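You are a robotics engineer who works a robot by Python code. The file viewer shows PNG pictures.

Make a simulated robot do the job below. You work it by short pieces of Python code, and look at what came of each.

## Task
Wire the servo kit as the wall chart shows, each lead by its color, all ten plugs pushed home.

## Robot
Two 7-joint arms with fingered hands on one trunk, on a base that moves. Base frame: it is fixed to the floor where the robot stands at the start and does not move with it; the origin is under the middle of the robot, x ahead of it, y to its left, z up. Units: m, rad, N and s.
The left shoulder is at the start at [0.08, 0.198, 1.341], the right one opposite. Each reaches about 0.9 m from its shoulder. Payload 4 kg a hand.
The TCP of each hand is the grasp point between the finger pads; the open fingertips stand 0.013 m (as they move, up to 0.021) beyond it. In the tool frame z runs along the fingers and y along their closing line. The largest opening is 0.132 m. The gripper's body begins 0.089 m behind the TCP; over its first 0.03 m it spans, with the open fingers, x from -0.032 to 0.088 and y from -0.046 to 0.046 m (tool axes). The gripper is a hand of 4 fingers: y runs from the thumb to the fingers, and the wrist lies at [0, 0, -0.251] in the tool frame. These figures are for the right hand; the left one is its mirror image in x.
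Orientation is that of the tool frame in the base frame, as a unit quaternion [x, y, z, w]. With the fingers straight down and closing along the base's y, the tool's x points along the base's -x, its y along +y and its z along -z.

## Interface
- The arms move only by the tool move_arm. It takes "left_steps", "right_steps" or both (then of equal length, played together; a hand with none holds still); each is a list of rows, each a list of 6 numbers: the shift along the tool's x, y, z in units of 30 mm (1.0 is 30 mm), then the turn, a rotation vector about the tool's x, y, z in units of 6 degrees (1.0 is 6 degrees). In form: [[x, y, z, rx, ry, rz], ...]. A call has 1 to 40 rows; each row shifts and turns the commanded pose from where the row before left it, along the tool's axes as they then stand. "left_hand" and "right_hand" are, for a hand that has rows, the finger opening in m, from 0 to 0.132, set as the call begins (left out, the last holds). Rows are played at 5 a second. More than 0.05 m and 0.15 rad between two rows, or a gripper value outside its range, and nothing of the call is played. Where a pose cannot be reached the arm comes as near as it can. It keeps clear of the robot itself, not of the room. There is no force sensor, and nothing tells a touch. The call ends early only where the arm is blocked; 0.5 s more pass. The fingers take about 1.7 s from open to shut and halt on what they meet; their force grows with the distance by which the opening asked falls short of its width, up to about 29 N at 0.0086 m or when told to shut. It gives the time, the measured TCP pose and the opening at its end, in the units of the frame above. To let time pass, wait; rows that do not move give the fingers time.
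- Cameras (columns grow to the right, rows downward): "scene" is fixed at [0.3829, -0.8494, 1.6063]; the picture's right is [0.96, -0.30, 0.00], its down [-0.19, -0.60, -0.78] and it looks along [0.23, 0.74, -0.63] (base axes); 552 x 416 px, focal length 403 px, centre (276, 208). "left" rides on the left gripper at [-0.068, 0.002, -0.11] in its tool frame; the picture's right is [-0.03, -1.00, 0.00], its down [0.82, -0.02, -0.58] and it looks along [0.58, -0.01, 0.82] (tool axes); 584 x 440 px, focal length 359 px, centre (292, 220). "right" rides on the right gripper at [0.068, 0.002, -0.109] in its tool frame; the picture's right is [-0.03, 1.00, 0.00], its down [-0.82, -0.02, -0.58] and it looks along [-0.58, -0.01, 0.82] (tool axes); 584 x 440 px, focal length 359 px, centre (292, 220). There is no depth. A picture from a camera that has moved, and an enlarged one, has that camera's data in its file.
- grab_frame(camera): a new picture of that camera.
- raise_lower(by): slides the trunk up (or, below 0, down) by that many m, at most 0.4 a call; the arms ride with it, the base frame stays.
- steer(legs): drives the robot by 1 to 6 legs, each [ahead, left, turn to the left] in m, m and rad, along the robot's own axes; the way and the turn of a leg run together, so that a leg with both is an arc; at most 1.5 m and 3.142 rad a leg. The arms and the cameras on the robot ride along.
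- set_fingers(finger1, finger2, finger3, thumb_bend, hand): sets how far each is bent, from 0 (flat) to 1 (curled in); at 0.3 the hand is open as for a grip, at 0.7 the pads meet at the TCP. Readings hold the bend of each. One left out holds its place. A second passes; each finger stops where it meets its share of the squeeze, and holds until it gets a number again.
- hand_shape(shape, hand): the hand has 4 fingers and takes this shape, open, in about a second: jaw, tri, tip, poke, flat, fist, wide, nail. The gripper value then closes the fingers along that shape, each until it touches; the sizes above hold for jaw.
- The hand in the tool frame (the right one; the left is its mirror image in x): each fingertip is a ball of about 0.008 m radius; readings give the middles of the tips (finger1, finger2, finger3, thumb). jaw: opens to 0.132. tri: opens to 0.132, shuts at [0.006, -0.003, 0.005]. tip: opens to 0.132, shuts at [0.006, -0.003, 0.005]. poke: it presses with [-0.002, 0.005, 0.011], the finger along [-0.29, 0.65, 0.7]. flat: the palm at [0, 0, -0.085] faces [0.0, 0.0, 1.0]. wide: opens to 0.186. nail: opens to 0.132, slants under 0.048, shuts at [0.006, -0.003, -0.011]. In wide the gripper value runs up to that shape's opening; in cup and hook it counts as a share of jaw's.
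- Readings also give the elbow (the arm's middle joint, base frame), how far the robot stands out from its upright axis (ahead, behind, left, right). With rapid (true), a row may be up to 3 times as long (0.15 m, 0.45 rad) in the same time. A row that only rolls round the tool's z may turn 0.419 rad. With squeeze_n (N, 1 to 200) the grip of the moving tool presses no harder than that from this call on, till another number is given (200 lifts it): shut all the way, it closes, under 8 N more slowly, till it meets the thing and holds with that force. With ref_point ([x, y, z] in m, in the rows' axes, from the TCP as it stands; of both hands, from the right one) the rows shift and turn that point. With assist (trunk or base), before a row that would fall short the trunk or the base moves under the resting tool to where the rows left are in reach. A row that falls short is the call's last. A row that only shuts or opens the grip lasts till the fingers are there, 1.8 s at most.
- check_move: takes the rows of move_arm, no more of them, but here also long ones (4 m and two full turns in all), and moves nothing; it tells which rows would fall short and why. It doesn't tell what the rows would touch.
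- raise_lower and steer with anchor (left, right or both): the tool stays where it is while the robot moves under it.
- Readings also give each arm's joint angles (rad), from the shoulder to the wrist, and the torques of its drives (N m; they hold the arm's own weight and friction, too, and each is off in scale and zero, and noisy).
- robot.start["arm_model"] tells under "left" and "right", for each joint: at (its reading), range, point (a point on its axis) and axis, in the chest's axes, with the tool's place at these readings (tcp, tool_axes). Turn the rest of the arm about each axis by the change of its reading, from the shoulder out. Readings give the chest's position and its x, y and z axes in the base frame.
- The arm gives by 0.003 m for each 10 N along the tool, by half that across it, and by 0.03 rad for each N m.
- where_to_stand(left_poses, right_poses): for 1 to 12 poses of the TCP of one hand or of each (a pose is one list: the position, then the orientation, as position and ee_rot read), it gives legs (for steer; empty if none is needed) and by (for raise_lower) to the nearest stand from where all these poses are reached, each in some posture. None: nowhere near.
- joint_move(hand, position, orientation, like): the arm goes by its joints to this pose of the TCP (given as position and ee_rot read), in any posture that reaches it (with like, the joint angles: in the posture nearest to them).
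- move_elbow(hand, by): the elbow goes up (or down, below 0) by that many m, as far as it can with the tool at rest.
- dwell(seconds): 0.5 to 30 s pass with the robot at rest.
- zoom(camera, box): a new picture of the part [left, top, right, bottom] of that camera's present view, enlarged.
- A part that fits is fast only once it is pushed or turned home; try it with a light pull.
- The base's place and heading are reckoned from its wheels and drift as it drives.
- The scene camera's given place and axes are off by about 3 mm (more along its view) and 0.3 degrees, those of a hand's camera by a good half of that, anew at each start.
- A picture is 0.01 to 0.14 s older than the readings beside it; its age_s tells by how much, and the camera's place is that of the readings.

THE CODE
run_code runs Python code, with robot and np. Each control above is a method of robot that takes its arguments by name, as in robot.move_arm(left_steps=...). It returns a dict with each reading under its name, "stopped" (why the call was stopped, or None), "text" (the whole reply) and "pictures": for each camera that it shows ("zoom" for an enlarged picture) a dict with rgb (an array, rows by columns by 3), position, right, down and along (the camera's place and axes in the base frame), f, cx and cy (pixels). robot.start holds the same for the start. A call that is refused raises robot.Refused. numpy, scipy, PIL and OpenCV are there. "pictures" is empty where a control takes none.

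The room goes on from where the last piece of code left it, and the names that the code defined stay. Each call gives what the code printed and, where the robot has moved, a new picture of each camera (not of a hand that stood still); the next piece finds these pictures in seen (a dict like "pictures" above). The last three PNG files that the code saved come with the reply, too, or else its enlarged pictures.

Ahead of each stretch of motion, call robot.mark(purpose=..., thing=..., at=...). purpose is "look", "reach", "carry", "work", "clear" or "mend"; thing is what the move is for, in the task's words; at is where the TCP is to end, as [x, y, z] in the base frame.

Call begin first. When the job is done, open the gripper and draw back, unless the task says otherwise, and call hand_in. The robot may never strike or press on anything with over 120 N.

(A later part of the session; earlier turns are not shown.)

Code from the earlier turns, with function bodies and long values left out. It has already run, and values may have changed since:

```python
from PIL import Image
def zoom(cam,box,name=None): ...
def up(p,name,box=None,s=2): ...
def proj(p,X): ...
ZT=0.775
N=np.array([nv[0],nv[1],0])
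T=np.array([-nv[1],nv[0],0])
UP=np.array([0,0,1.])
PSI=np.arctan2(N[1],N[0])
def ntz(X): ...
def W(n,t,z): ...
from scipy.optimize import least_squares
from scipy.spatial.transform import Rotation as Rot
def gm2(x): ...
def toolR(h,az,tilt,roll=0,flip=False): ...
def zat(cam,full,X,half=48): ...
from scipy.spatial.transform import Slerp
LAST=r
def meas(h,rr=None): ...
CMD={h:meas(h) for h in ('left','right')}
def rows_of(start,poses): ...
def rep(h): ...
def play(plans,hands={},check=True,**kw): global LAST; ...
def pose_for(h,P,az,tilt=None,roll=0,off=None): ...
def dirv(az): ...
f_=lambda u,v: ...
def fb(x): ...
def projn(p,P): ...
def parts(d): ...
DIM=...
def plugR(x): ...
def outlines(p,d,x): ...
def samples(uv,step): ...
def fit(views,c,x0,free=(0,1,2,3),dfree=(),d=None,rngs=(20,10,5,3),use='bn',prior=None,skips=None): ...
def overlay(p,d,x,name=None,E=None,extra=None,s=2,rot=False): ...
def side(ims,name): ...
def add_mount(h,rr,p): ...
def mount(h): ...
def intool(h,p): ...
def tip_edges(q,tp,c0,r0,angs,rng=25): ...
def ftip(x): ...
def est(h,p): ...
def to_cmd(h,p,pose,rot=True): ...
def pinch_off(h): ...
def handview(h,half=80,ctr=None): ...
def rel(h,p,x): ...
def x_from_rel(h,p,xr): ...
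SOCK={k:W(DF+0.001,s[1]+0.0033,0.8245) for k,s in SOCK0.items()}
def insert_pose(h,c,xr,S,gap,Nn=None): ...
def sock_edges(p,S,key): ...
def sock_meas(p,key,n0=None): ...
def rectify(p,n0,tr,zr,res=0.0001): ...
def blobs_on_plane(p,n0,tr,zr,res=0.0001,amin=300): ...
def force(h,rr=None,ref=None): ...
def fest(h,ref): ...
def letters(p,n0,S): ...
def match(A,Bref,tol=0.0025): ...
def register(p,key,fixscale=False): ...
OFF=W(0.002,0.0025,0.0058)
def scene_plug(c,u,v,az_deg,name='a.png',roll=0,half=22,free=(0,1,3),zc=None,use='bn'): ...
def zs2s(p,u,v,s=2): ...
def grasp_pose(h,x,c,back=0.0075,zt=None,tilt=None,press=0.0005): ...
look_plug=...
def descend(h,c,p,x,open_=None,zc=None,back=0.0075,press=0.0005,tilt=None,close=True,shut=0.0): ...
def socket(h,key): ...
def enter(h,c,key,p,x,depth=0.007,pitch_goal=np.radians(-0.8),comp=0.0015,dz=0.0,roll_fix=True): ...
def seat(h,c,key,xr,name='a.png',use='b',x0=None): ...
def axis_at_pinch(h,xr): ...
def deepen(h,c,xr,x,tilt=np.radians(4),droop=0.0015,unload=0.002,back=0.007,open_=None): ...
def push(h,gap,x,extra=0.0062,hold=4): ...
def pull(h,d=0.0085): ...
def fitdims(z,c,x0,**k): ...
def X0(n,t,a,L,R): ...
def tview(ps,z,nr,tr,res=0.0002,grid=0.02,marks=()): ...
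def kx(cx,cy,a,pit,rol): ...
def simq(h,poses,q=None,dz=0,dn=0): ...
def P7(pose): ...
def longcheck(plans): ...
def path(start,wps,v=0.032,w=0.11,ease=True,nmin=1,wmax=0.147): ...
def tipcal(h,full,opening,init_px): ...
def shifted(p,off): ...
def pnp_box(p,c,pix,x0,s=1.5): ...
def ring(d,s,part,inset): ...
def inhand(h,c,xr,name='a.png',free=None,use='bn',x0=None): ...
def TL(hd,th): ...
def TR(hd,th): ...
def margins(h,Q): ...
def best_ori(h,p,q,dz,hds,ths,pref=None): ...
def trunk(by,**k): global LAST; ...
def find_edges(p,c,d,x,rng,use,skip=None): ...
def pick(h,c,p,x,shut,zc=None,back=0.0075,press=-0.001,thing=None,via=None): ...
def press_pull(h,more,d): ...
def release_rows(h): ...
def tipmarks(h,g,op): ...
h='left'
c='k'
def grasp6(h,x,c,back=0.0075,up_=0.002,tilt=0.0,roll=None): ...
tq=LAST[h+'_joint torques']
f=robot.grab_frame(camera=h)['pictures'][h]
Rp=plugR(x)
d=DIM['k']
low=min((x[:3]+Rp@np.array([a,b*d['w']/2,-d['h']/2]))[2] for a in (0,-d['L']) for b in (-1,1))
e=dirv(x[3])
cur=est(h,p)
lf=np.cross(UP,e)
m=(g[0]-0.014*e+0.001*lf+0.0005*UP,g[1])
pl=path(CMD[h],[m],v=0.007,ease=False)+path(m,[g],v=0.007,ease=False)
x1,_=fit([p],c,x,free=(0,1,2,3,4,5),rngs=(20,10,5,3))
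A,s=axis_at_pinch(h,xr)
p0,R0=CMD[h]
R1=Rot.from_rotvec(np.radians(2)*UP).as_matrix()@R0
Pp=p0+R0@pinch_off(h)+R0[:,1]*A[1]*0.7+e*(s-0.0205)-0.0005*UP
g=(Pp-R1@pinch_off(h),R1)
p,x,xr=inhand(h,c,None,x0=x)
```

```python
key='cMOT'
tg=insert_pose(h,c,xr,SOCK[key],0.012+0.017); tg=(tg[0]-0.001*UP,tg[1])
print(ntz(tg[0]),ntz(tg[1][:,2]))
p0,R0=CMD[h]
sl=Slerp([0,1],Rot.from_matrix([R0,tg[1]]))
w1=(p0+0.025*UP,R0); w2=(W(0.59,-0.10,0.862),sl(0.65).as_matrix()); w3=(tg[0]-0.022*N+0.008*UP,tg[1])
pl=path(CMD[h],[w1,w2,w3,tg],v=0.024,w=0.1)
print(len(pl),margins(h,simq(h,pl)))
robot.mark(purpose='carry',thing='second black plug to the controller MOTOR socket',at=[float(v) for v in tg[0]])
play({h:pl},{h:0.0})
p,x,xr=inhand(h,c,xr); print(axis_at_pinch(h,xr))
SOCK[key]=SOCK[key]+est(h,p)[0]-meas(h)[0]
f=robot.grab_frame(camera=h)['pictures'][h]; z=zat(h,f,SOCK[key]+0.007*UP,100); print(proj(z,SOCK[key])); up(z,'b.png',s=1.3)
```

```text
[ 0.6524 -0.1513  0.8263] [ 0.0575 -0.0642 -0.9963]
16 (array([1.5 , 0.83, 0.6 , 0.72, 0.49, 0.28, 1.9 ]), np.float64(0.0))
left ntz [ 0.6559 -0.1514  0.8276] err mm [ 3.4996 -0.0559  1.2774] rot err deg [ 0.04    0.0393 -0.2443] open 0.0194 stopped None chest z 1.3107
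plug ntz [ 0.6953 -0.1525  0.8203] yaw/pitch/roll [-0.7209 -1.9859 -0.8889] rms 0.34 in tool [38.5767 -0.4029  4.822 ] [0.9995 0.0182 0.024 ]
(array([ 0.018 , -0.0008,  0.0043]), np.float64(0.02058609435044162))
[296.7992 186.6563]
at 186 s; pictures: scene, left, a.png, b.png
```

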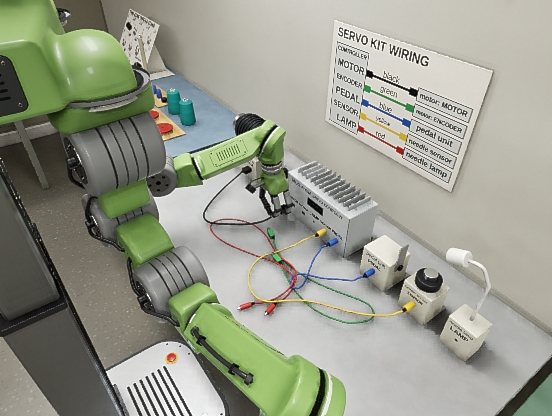

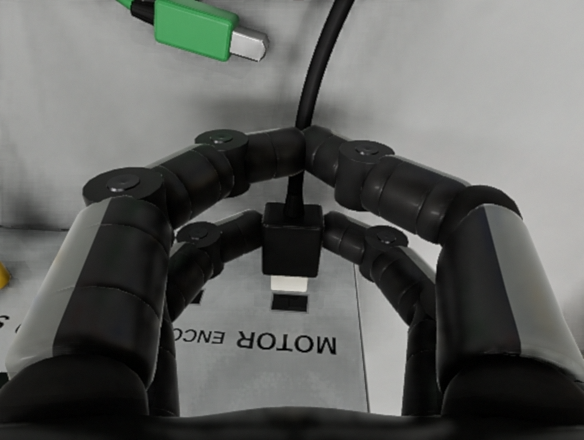

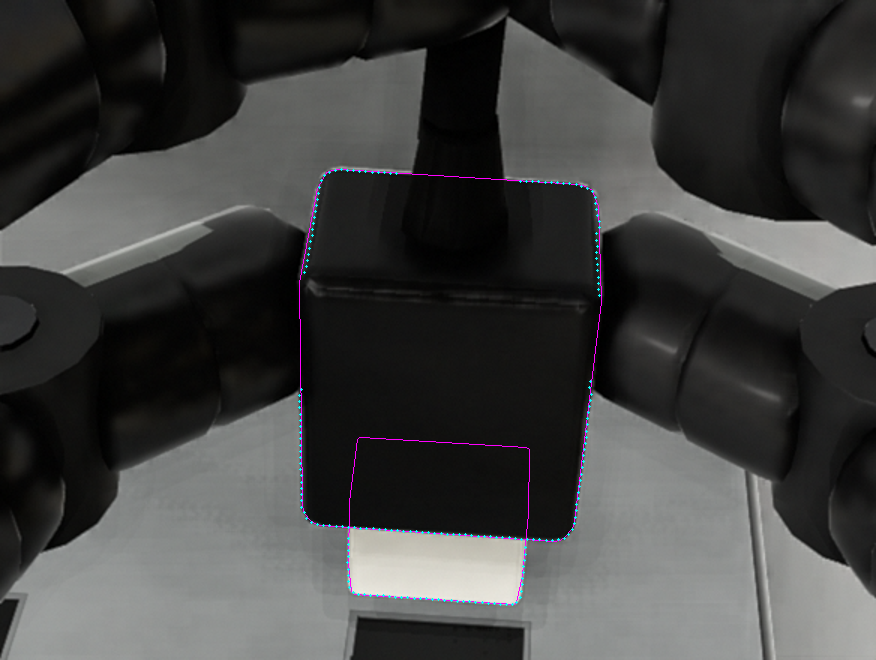

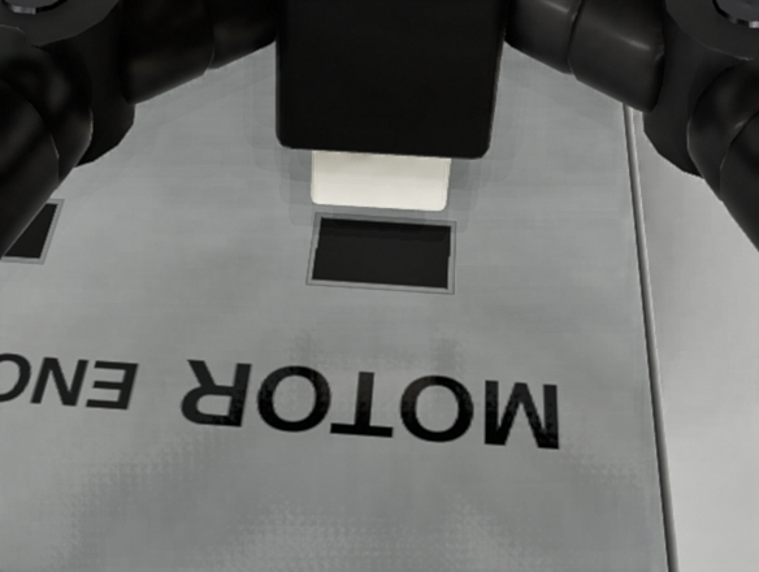

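```python
S=socket(h,key); print(ntz(S-x[:3])*1000)
pg=zoom(h,[130,0,290,120]); up(pg,'b.png',s=1.5)
sg=zoom('scene',[250,218,294,251]); up(sg,'c.png',s=1.5)
pl=enter(h,c,key,p,x,depth=0.006,dz=-0.0017)
print(ntz(pl[-1][0]),ntz(pl[-1][1][:,2]))
```

```text
cMOT socket [ 0.7218 -0.1522  0.8206] size [17.2104 10.1369] letters 7 of 7 k 1.0063 k_disc 0.9934 res 0.22498800188861715
[26.523   0.2676  0.3695]
turn deg [0.8961 1.1802 0.7425] lat mm [-0.      0.4185 -1.7463] dist 0.014531136842645991
[ 0.6745 -0.1516  0.8256] [ 0.0377 -0.048  -0.9981]
at 190 s; pictures: b.png, c.png
```

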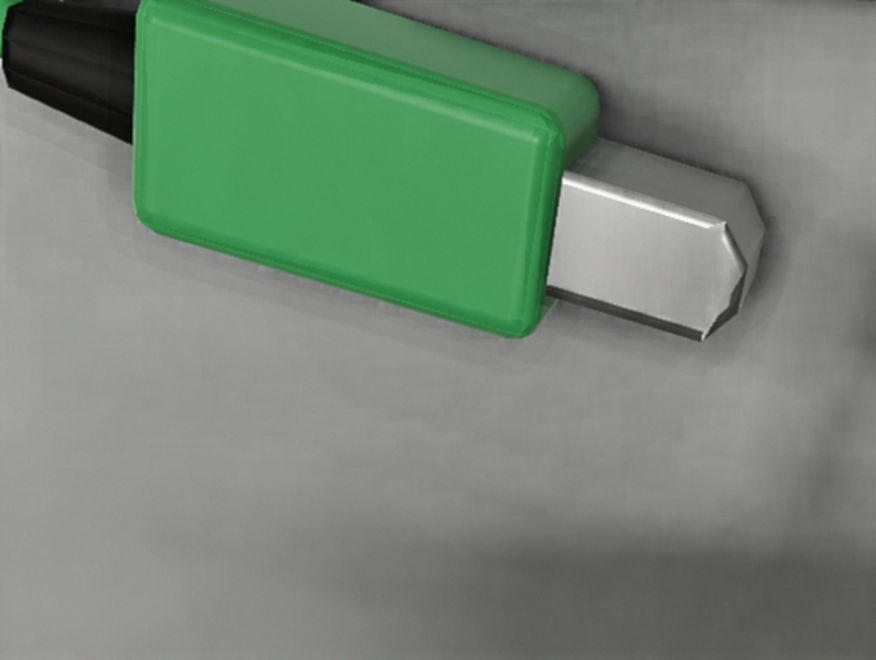

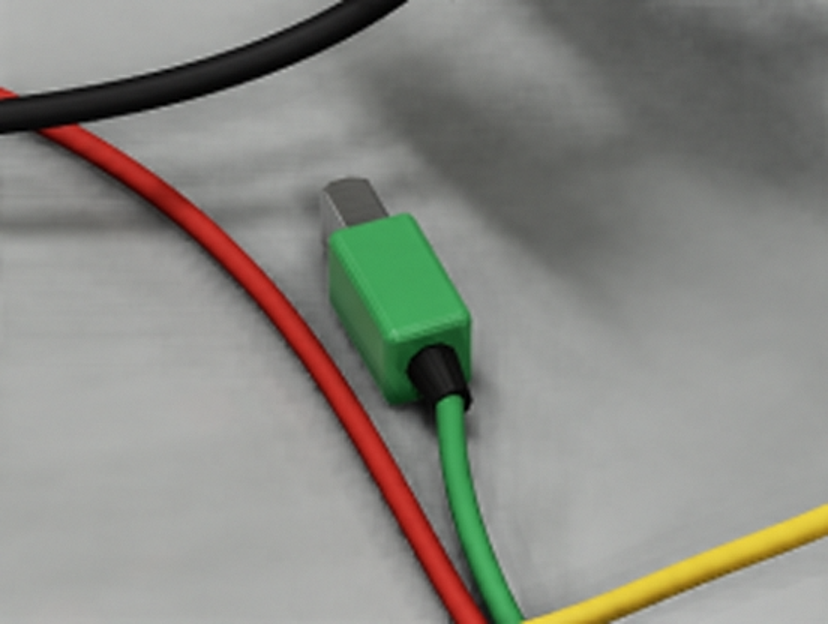

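```python
tq0=LAST[h+'_joint torques']
robot.mark(purpose='work',thing='second black plug into the controller MOTOR socket',at=[float(v) for v in pl[-1][0]])
play({h:pl})
p,x,xr=seat(h,c,key,xr,use='bn')
```

```text
left ntz [ 0.673  -0.153   0.8272] err mm [-1.4209 -1.3571  1.5871] rot err deg [0.2507 0.2254 0.1508] open 0.0194 stopped None chest z 1.3095
plug ntz [ 0.7122 -0.1527  0.8198] yaw/pitch/roll [ 0.0363  1.5596 -1.6075] rms 0.47 in tool [37.751  -0.1808  4.0558] [0.998  0.0202 0.0598]
socket [ 0.7219 -0.1526  0.8216] letters 7 err 0.09; socket-plug mm [9.6576 0.157  1.8239]; GAP on axis 11.76 mm; force [ 4.3325 -0.3614 -0.0122] tips [ 16.1   3.3 -17.5   3.6]
at 193 s; pictures: scene, left, a.png
```

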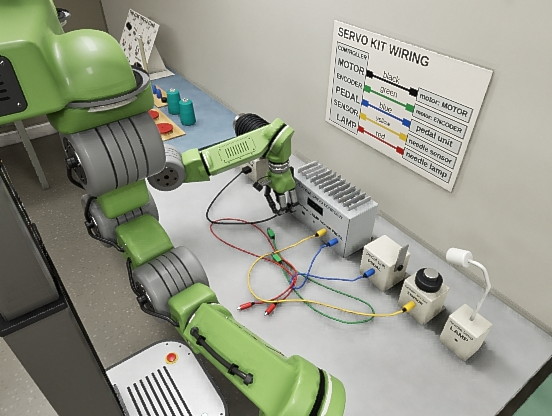

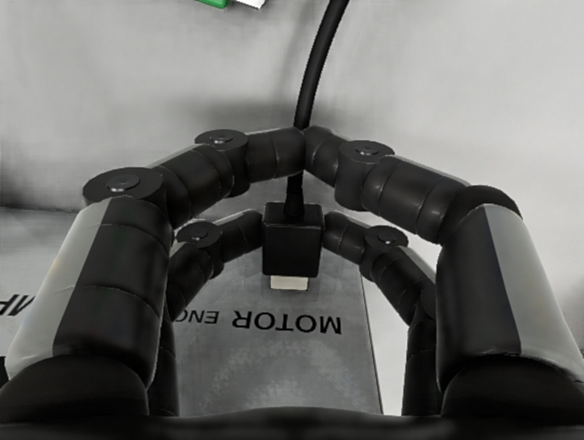

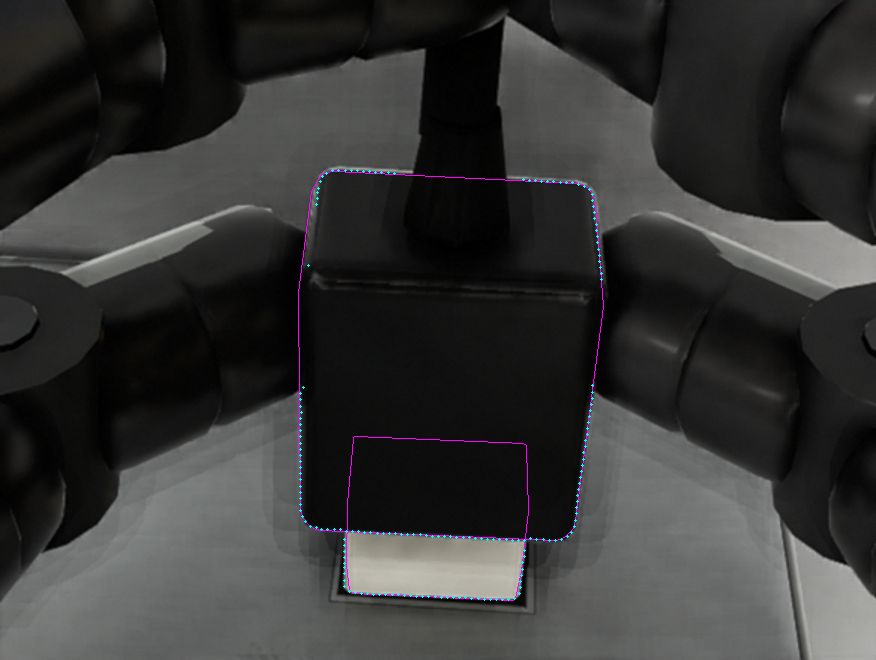

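```python
z=zoom(h,[255,262,325,314]); 
im=np.asarray(z['rgb']).astype(float); im=255*(im/255)**0.6
Image.fromarray(im.astype('uint8')).resize((1168,880),Image.BICUBIC).save('b.png')
f=robot.grab_frame(camera='scene')['pictures']['scene']
z2=zat('scene',f,SOCK[key]-OFF-0.01*N,20); up(z2,'c.png',s=1.5)
for dy in (-1,1):
  for dz_ in (-1,1):
    print('sock',np.round(np.array(proj(z,seat.S+T*dy*.00855+UP*dz_*.005))*2), 'nose',np.round(np.array(proj(z,x[:3]+plugR(x)@np.array([.012,dy*.008,dz_*.0044])))*2))
```

```text
sock [277. 190.] nose [290. 213.]
sock [243. 463.] nose [270. 455.]
sock [892. 231.] nose [858. 239.]
sock [889. 506.] nose [862. 482.]
at 195 s; pictures: b.png, c.png
```

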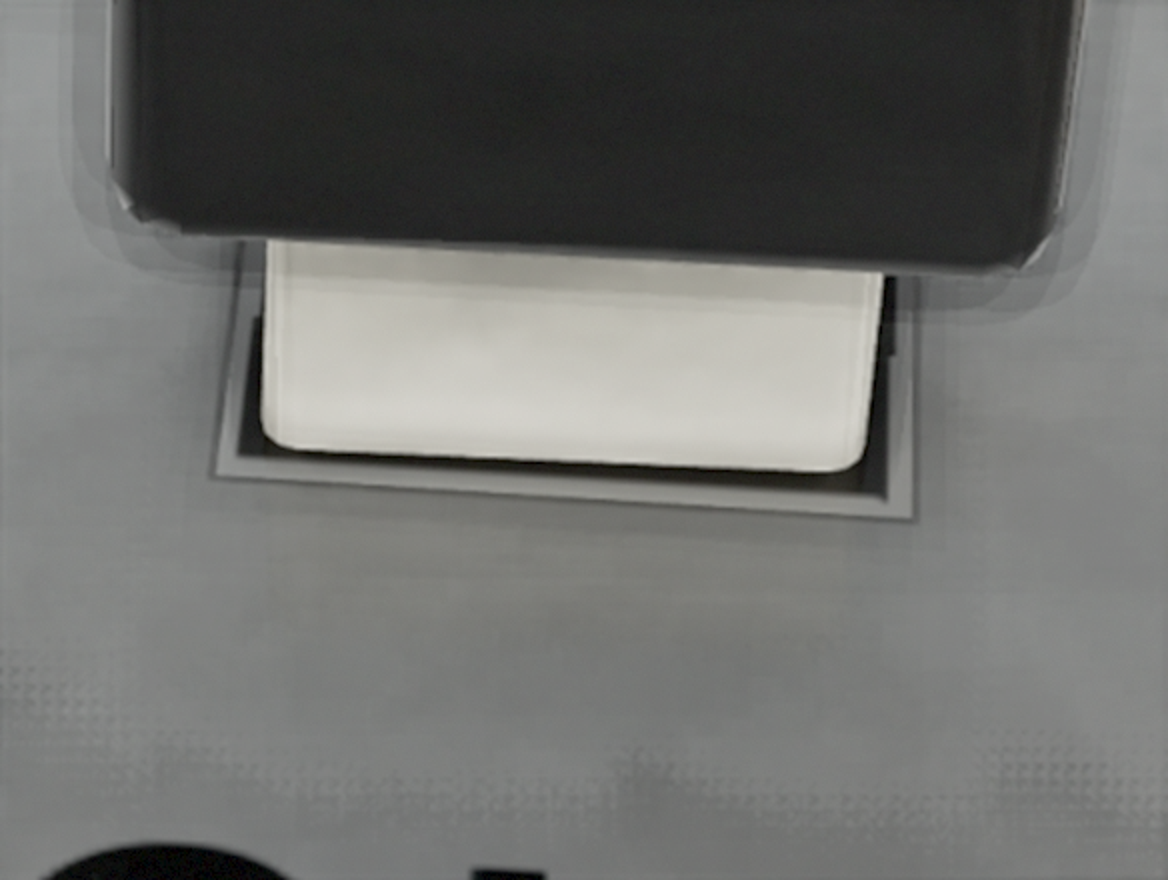

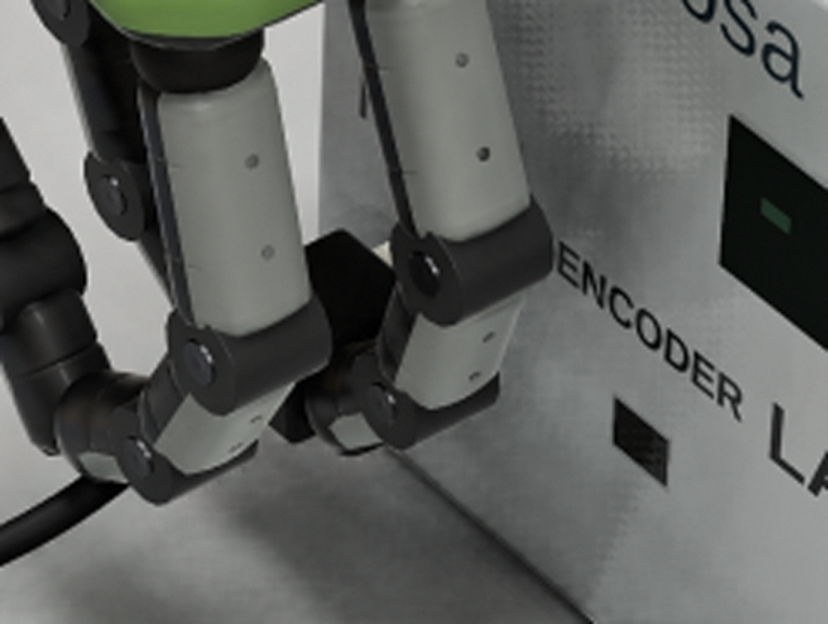

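```python
p0,R0=CMD[h]
play({h:[(p0+N*0.005*(i+1)/3+0.0002*UP,R0) for i in range(3)]})
p,x,xr=seat(h,c,key,xr,use='b')
```

```text
left ntz [ 0.6769 -0.1515  0.8263] err mm [-2.5655  0.1043  0.4871] rot err deg [0.2678 0.3387 0.1485] open 0.0194 stopped None chest z 1.3086
plug ntz [ 0.717  -0.1527  0.8198] yaw/pitch/roll [ 0.726  -8.2196 -0.2397] rms 0.27 in tool [38.3508 -0.4289  3.4593] [ 0.9936  0.0147 -0.1118]
socket [ 0.7218 -0.1526  0.8213] letters 6 err 0.05; socket-plug mm [4.8075 0.0612 1.4427]; GAP on axis 5.13 mm; force [11.578  -1.1072 -2.5998] tips [ 16.1   3.3 -17.5   3.6]
at 199 s; pictures: scene, left, a.png
```

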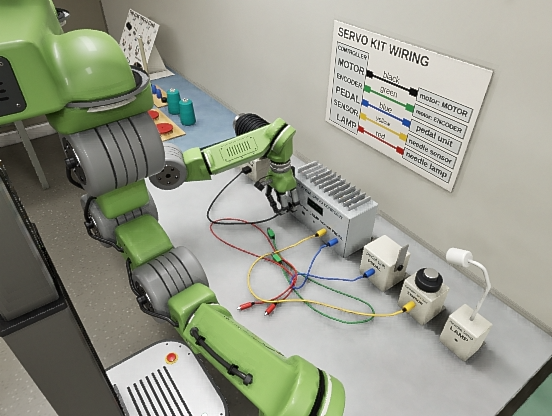

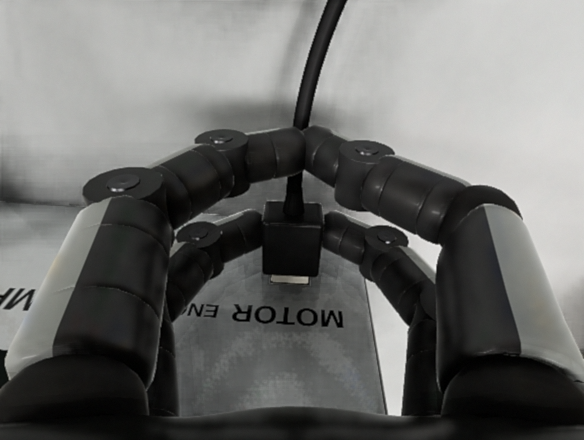

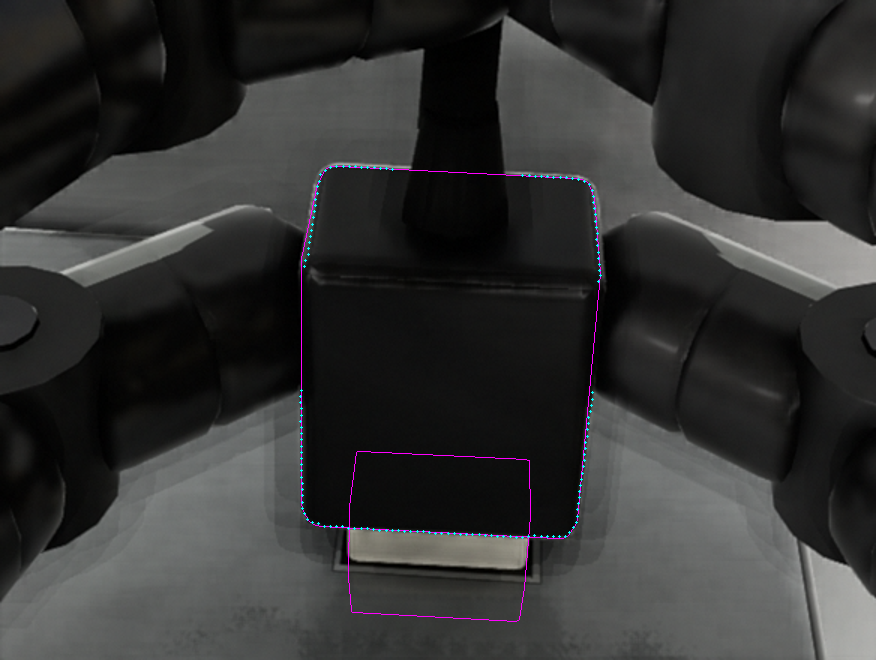

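```python
xx=x.copy(); xx[4]=np.radians(-4.5); xx[3]=PSI
push(h,0.007,xx,extra=0.0042,hold=0)
p,x,xr=seat(h,c,key,xr,use='b')
```

```text
left ntz [ 0.6845 -0.1529  0.8284] err mm [-6.2053 -1.2423  0.9989] rot err deg [0.2833 0.4549 0.2589] open 0.0193 stopped None chest z 1.3096
plug ntz [ 0.7234 -0.1521  0.8196] yaw/pitch/roll [-0.0768 -5.1286 -1.9279] rms 0.35 in tool [38.0103 -0.6161  4.673 ] [ 0.9977  0.0283 -0.0623]
socket [ 0.7214 -0.1517  0.8212] letters 5 err 0.10; socket-plug mm [-2.0196  0.4136  1.606 ]; GAP on axis -0.57 mm; force [20.1223 -3.3586 -5.328 ] tips [ 16.1   3.3 -17.5   3.6]
at 203 s; pictures: scene, left, a.png
```

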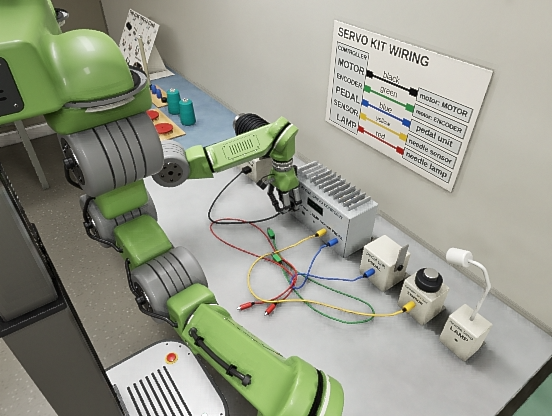

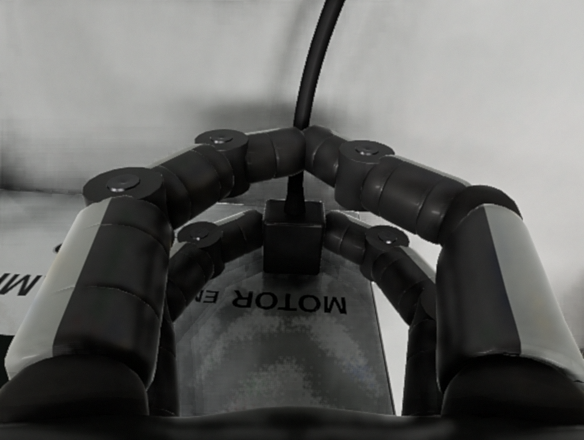

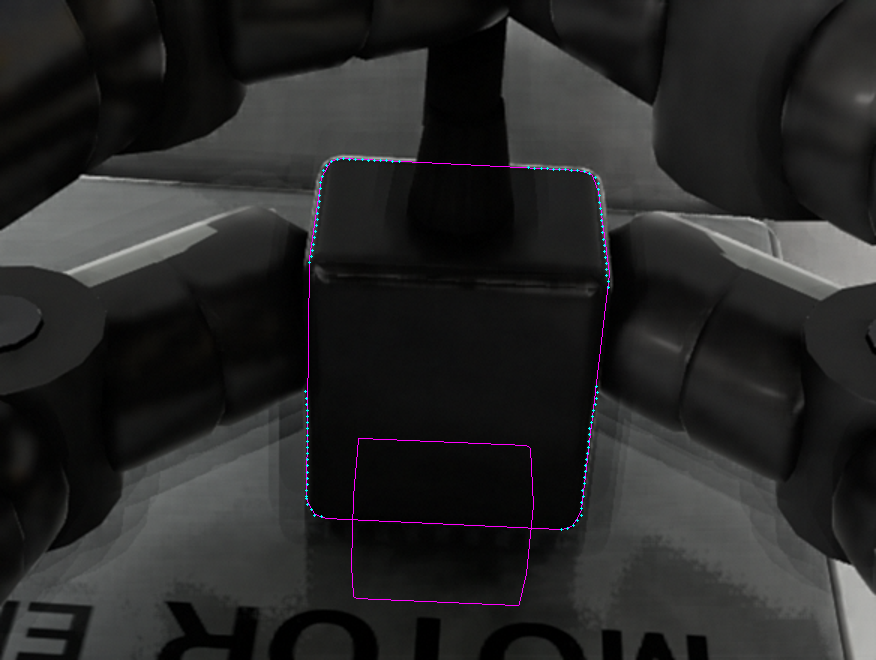

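```python
pull(h,0.011)
p,x,xr=seat(h,c,key,xr,use='b')
```

```text
left ntz [ 0.6844 -0.1528  0.8279] err mm [ 4.6998 -1.2108  0.4989] rot err deg [ 0.2197 -0.0072 -0.0702] open 0.0193 stopped None chest z 1.3099
plug ntz [ 0.724  -0.1532  0.8204] yaw/pitch/roll [-0.0137 -3.9601 -1.4616] rms 0.30 in tool [39.2421 -0.4167  5.3635] [ 0.9993  0.0217 -0.0319]
socket [ 0.7223 -0.153   0.8218] letters 6 err 0.35; socket-plug mm [-1.732   0.1811  1.4204]; GAP on axis -0.42 mm; force [-5.4596  1.0961  4.0023] tips [ 16.1   3.3 -17.5   3.6]
at 207 s; pictures: scene, a.png
```

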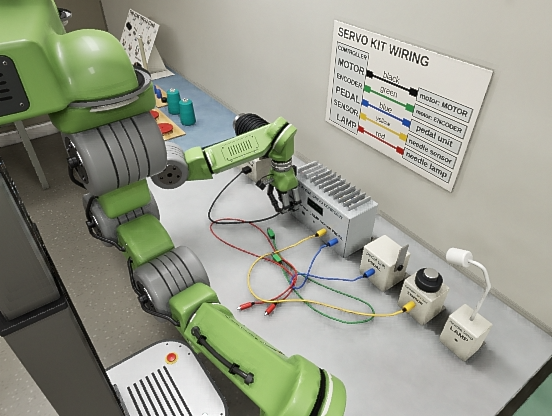

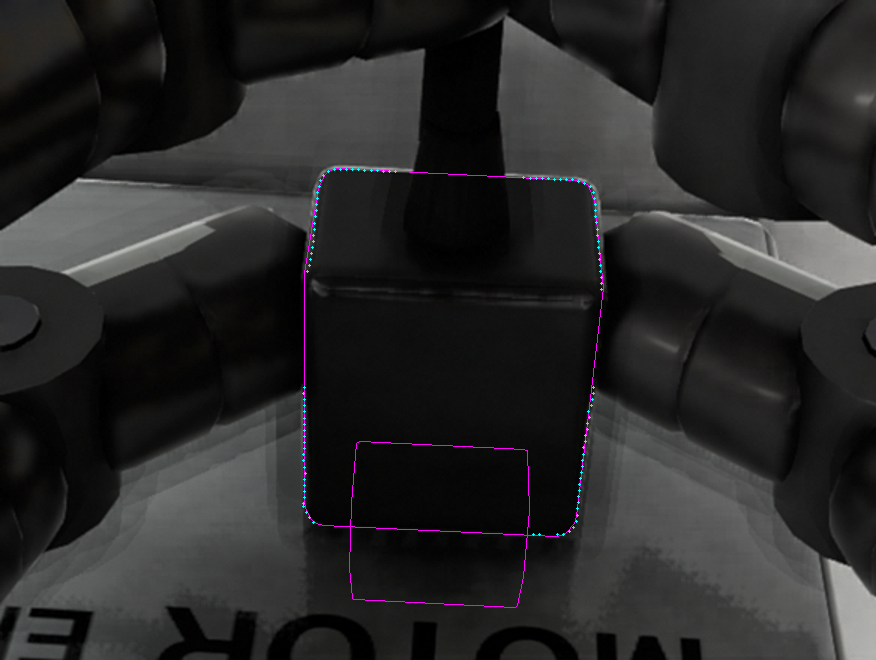

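```python
# hand view corners (display px /1.5)
def fbox(v):
    x=np.r_[v[:3],v[3],0,0]; L,w,hh,ln,wn,hn=v[4:10]
    R=plugR(x); P=lambda a,b,c_:x[:3]+R@np.array([a,b,c_])
    # heading ~ +t ; left = -n
    r=[]
    for X,uv in [(P(0,w/2,hh/2),(566,117)),(P(0,-w/2,hh/2),(534,343)),(P(-L,-w/2,hh/2),(133,226)),(P(0,w/2,-hh/2),(600,85)),(P(0,wn/2,hn/2),(563,171)),(P(0,-wn/2,hn/2),(547,299))]:
        r+=list(np.array(proj(pg,X))-np.array(uv)/1.5)
    o=np.r_[v[10:12],0.0055]
    for X,uv in [(P(0,w/2,hh/2),(330,233)),(P(0,-w/2,hh/2),(413,211)),(P(-L,-w/2,hh/2),(472,314)),(P(-L,w/2,hh/2),(386,339)),(P(-L,w/2,-hh/2),(389,407)),(P(0,w/2,-hh/2),(331,294))]:
        r+=list(np.array(proj(sg,X-o))-np.array(uv)/1.5)
    r.append((v[2]-hh/2-0.7775)*5000); r+= [(ln-.012)*1e3,(hn-.012)*100,(v[10]-OFF[0])*200,(v[11]-OFF[1])*200]
    return r
v0=np.r_[W(0.60,-0.17,0.786),PSI+np.radians(75),.028,.016,.018,.012,.008,.012,OFF[:2]]
s=least_squares(fbox,v0,x_scale=[.001]*3+[.05]+[.001]*8); print(ntz(s.x[:3]),np.degrees(s.x[3]-PSI),s.x[4:]*1000,np.round(s.fun,1))
```

```text
[ 0.6128 -0.1788  0.7843] 76.32208999593773 [27.3275 14.3358 13.6245 12.      8.151  11.893   3.7674 -3.7946] [ 0.7  2.4 -0.6  1.8  0.7 -0.2  3.  -1.1 -0.7 -1.3 -2.9 -1.7 -1.4 -0.2
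 -1.5 -0.4  1.   2.1  2.3  0.7  0.8 -2.8 -1.3  0.7  0.1  0.  -0.   0.5
 -1.4]
at 207 s; pictures: none, as the robot has not moved
```

```python
v=s.x; off=np.r_[v[10:12],0.0055]
sgs=shifted(sg,off)
dG=dict(w=0.0150,h=0.0143,L=0.028,wn=0.012,hn=0.008,ln=0.012,f=0.0015,ch=0.0015,cl=0.0015)
xg=np.r_[v[:4],0,np.pi/2]
for it in range(3):
    xg,dG=fit([pg],'g',xg,free=(0,1,3),dfree=('h','L','w'),d=dG,rngs=(10,5,3),use='b')
    print('hand',ntz(xg[:3]),np.degrees(xg[3]-PSI),{k:round(a*1000,2) for k,a in dG.items()},fit.rms)
overlay(pg,dG,xg,'a.png',fit.E[0],s=1.5)
xs=xg.copy(); dS=dict(dG)
for it in range(3):
    xs,dS=fit([sgs],'g',xs,free=(0,1,3),dfree=('h','L','w'),d=dS,rngs=(10,5,3),use='b')
    print('scene',ntz(xs[:3]),np.degrees(xs[3]-PSI),{k:round(a*1000,2) for k,a in dS.items()},fit.rms)
overlay(sgs,dS,xs,'b.png',fit.E[0],s=1.5)
```

```text
hand [ 0.6128 -0.1788  0.7843] 76.37965088855225 {'w': np.float64(15.93), 'h': np.float64(14.57), 'L': np.float64(27.5), 'wn': 12.0, 'hn': 8.0, 'ln': 12.0, 'f': 1.5, 'ch': 1.5, 'cl': 1.5} 0.1510881279187828
hand [ 0.6128 -0.1788  0.7843] 76.39376564231692 {'w': np.float64(15.74), 'h': np.float64(14.61), 'L': np.float64(27.52), 'wn': 12.0, 'hn': 8.0, 'ln': 12.0, 'f': 1.5, 'ch': 1.5, 'cl': 1.5} 0.14597616649260914
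hand [ 0.6128 -0.1788  0.7843] 76.39143604500215 {'w': np.float64(15.74), 'h': np.float64(14.62), 'L': np.float64(27.52), 'wn': 12.0, 'hn': 8.0, 'ln': 12.0, 'f': 1.5, 'ch': 1.5, 'cl': 1.5} 0.14659568284185553
scene [ 0.6125 -0.179   0.7843] 76.21076727811386 {'w': np.float64(15.57), 'h': np.float64(14.81), 'L': np.float64(27.75), 'wn': 12.0, 'hn': 8.0, 'ln': 12.0, 'f': 1.5, 'ch': 1.5, 'cl': 1.5} 0.08315855947557793
scene [ 0.6125 -0.179   0.7843] 76.21751585841453 {'w': np.float64(15.58), 'h': np.float64(14.81), 'L': np.float64(27.75), 'wn': 12.0, 'hn': 8.0, 'ln': 12.0, 'f': 1.5, 'ch': 1.5, 'cl': 1.5} 0.08929567303860608
scene [ 0.6125 -0.179   0.7843] 76.21465827293594 {'w': np.float64(15.57), 'h': np.float64(14.81), 'L': np.float64(27.74), 'wn': 12.0, 'hn': 8.0, 'ln': 12.0, 'f': 1.5, 'ch': 1.5, 'cl': 1.5} 0.08932943733489651
at 207 s; pictures: a.png, b.png
```

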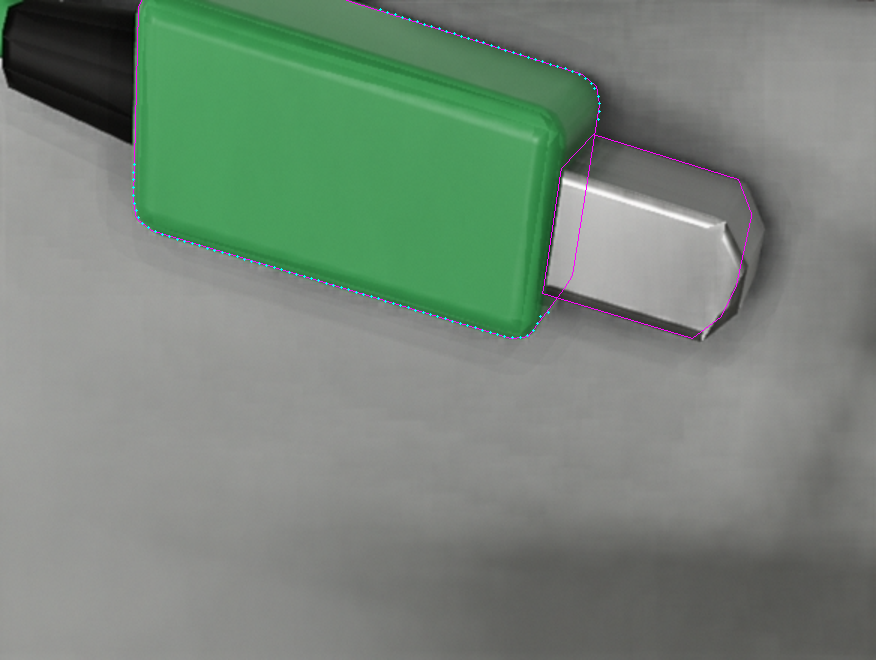

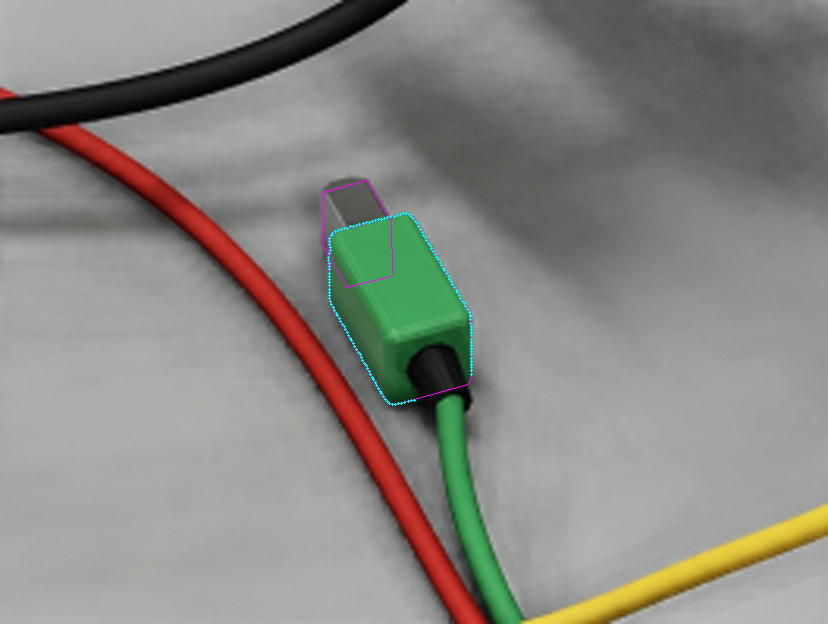

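```python
DIM['g']=dict(w=0.0158,h=0.0149,L=0.028,wn=0.012,hn=0.008,ln=0.0122,f=0.0015,ch=0.0012,cl=0.0012)
z1=zoom('scene',[240,220,332,289]); up(z1,'a.png',s=2)
z2=zoom('scene',[225,265,317,334]); up(z2,'b.png',s=2)
z3=zoom('scene',[190,160,400,330])
tview([z3,z1,z2],ZT+0.003,(0.35,0.73),(-0.70,0.15),res=0.0006,grid=0.05).save('c.png')
```

```text
at 210 s; pictures: a.png, b.png, c.png
```

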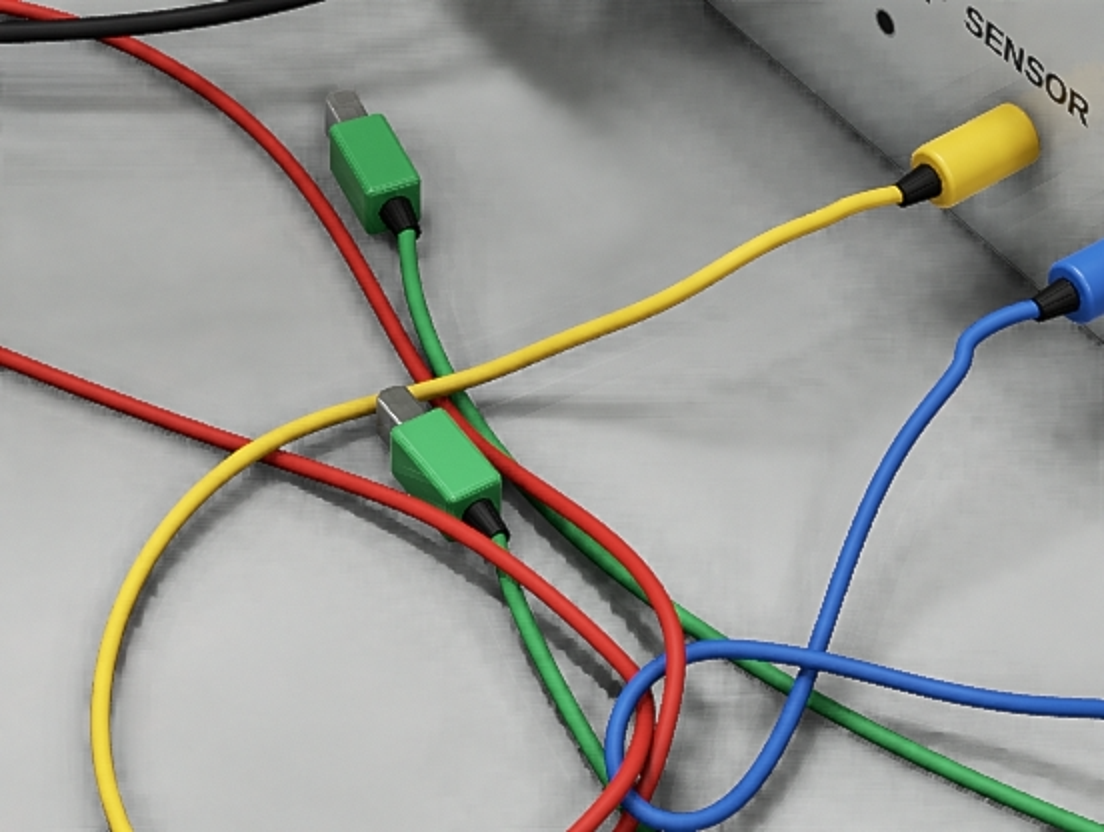

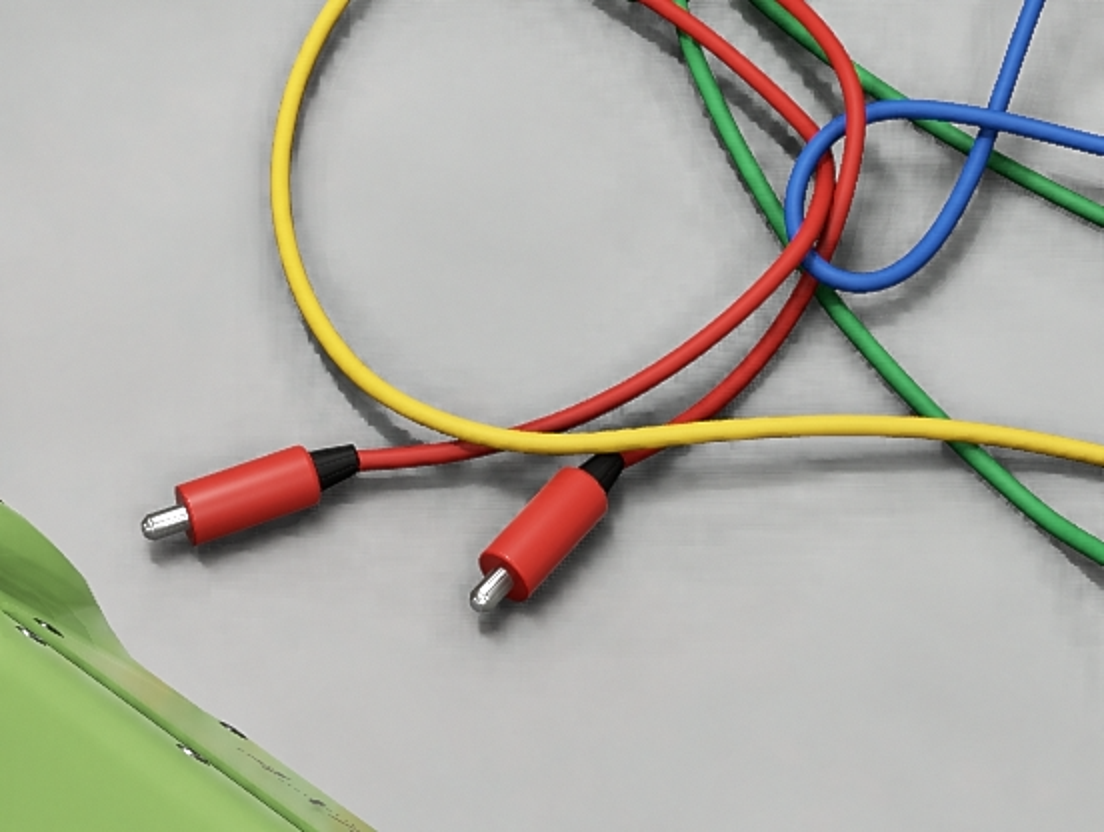

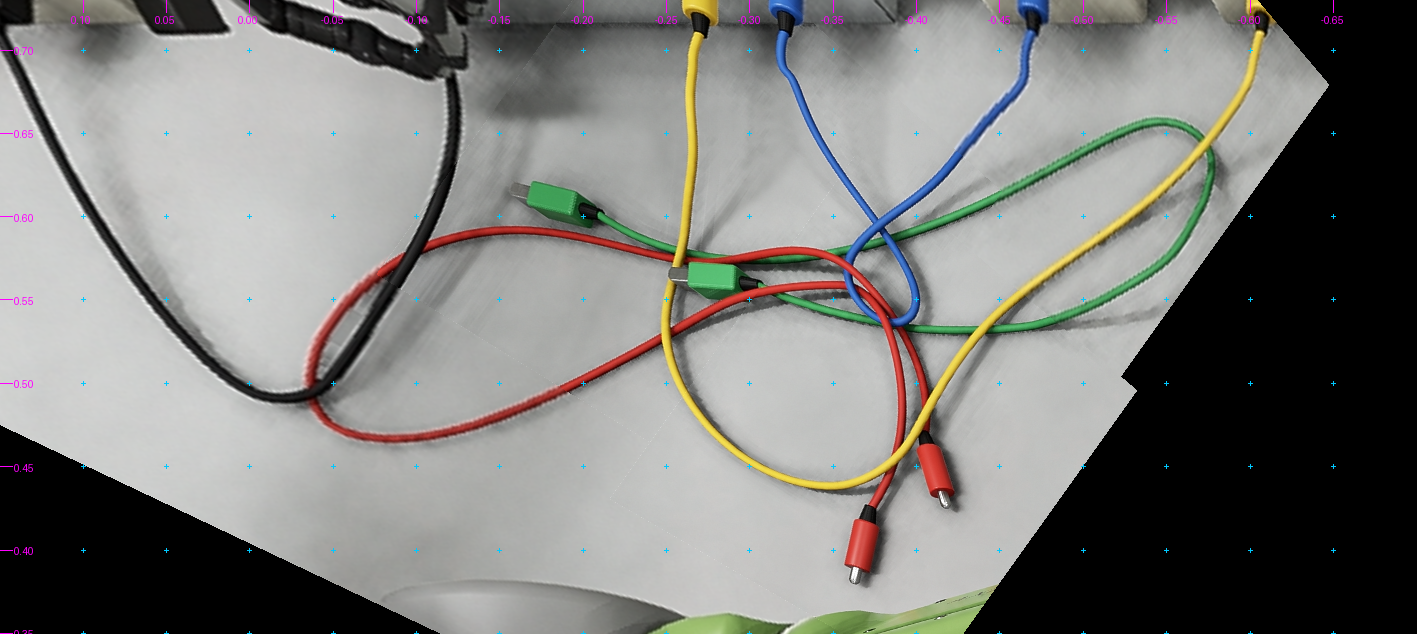

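```python
h='left'; c='g'
x=xg.copy(); x[2]=0.7855
e=dirv(x[3]); lf=np.cross(UP,e)
P=x[:3]-e*0.016-lf*0.008; P[2]=0.781+0.056
pre=pose_for(h,P,x[3],0.0)
p0,R0=CMD[h]; a=(p0+0.0035*N,R0)
rows1=[a,a,a,(a[0]+0.002*UP,R0)]
up1=(a[0]+0.03*UP-0.010*N,R0)
mid=(W(0.63,-0.175,0.872),TL(30,0))
pl=rows1+path(rows1[-1],[up1,mid,pre],v=0.026,w=0.125)
print(len(pl),margins(h,simq(h,pl)),ntz(pre[0]))
robot.mark(purpose='clear',thing='black plug in the controller MOTOR socket',at=[float(v) for v in up1[0]])
robot.mark(purpose='reach',thing='first green plug',at=[float(v) for v in pre[0]])
play({h:pl},{h:0.031})
print(LAST[h+'_fingertips'])
p,x=look_plug(h,c,x,free=(0,1,2,3),half=80,use='b')
```

```text
18 (array([1.35, 1.49, 0.5 , 1.1 , 0.47, 0.21, 0.56]), np.float64(0.2)) [ 0.6125 -0.2137  0.842 ]
left ntz [ 0.6137 -0.2154  0.8444] err mm [ 1.1517 -1.684   2.4   ] rot err deg [ 0.1558 -0.0446  0.2174] open 0.0314 stopped None chest z 1.3093
[[-0.0179, 0.0232, 0.0047], [0.018, 0.024, 0.0063], [0.018, -0.0232, 0.0046], [-0.018, -0.0233, 0.0043]]
plug [ 0.6119 -0.1758  0.781 ] [76.34  0.   90.  ] rms 0.37 in tool [ 37.529  -10.6656  58.4513]
at 214 s; pictures: scene, left, a.png
```

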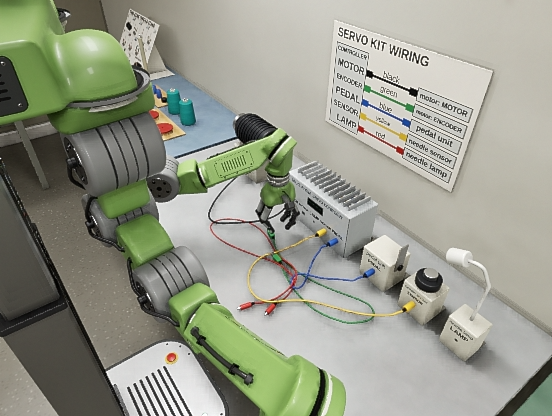

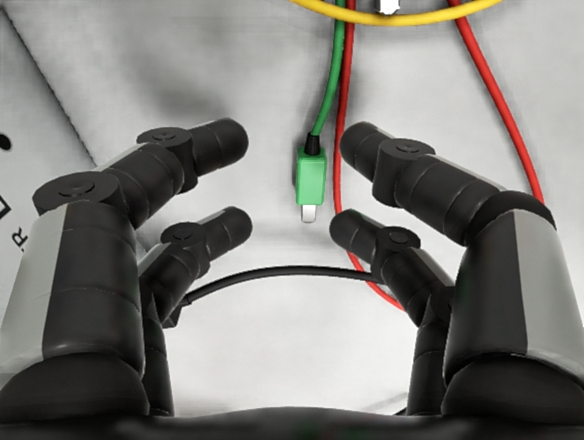

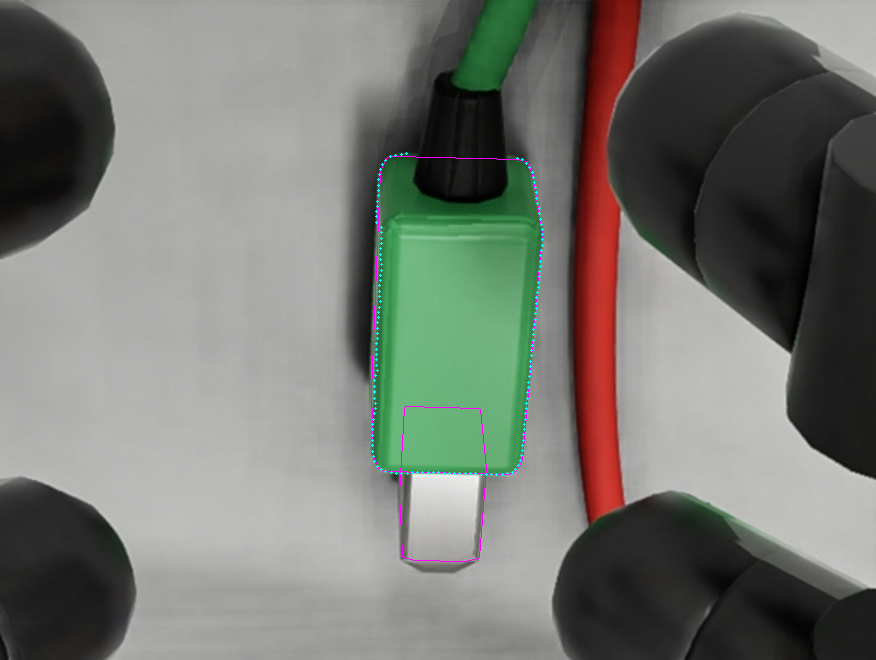

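```python
x[2]=0.7845; x,_=fit([p],c,x,free=(0,1,3),rngs=(20,10,5,3),use='b'); print(ntz(x[:3]),np.degrees(x[3]-PSI))
e=dirv(x[3]); lf=np.cross(UP,e)
tipL=np.array([0.018,-0.0232,0.0046]); Rg=toolR(h,x[3],0.0)
Pt=x[:3]-e*0.016-lf*0.0035
g=to_cmd(h,p,(Pt-Rg@tipL,Rg),rot=False)
zc=0.8075-(meas(h)[0]-CMD[h][0])[2]
g=(np.r_[g[0][:2],zc],g[1]); print(ntz(g[0]))
robot.mark(purpose='reach',thing='first green plug, to roll it flat',at=[float(v) for v in g[0]])
tq=LAST[h+'_joint torques']
play({h:path(CMD[h],[(g[0]+0.015*UP,g[1]),g],v=0.013,w=0.05)}); print(fest(h,tq),LAST[h+'_fingertips'])
pv=handview(h,110); overlay(pv,DIM[c],x,'a.png',None,s=1.5)
f=robot.grab_frame(camera='scene')['pictures']['scene']; z2=zat('scene',f,x[:3]-OFF-e*0.014,24); up(z2,'c.png',s=1.5)
P_,R_=est(h,pv); print('tip',ntz(P_+R_@np.array(LAST[h+'_fingertips'][2])),'goal',ntz(Pt))
```

```text
[ 0.6115 -0.178   0.7845] 77.13269615155598
[ 0.6291 -0.216   0.8051]
left ntz [ 0.6314 -0.2195  0.8091] err mm [ 2.3399 -3.4561  4.    ] rot err deg [ 0.4682 -0.1307 -0.2001] open 0.0317 stopped None chest z 1.3109
[ 1.1371 -0.7987 -5.1099] [[-0.0179, 0.0232, 0.0047], [0.018, 0.024, 0.0063], [0.018, -0.0232, 0.0046], [-0.018, -0.0233, 0.0043]]
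tip [ 0.6139 -0.1946  0.8011] goal [ 0.6114 -0.1944  0.7845]
at 216 s; pictures: scene, left, a.png, c.png
```

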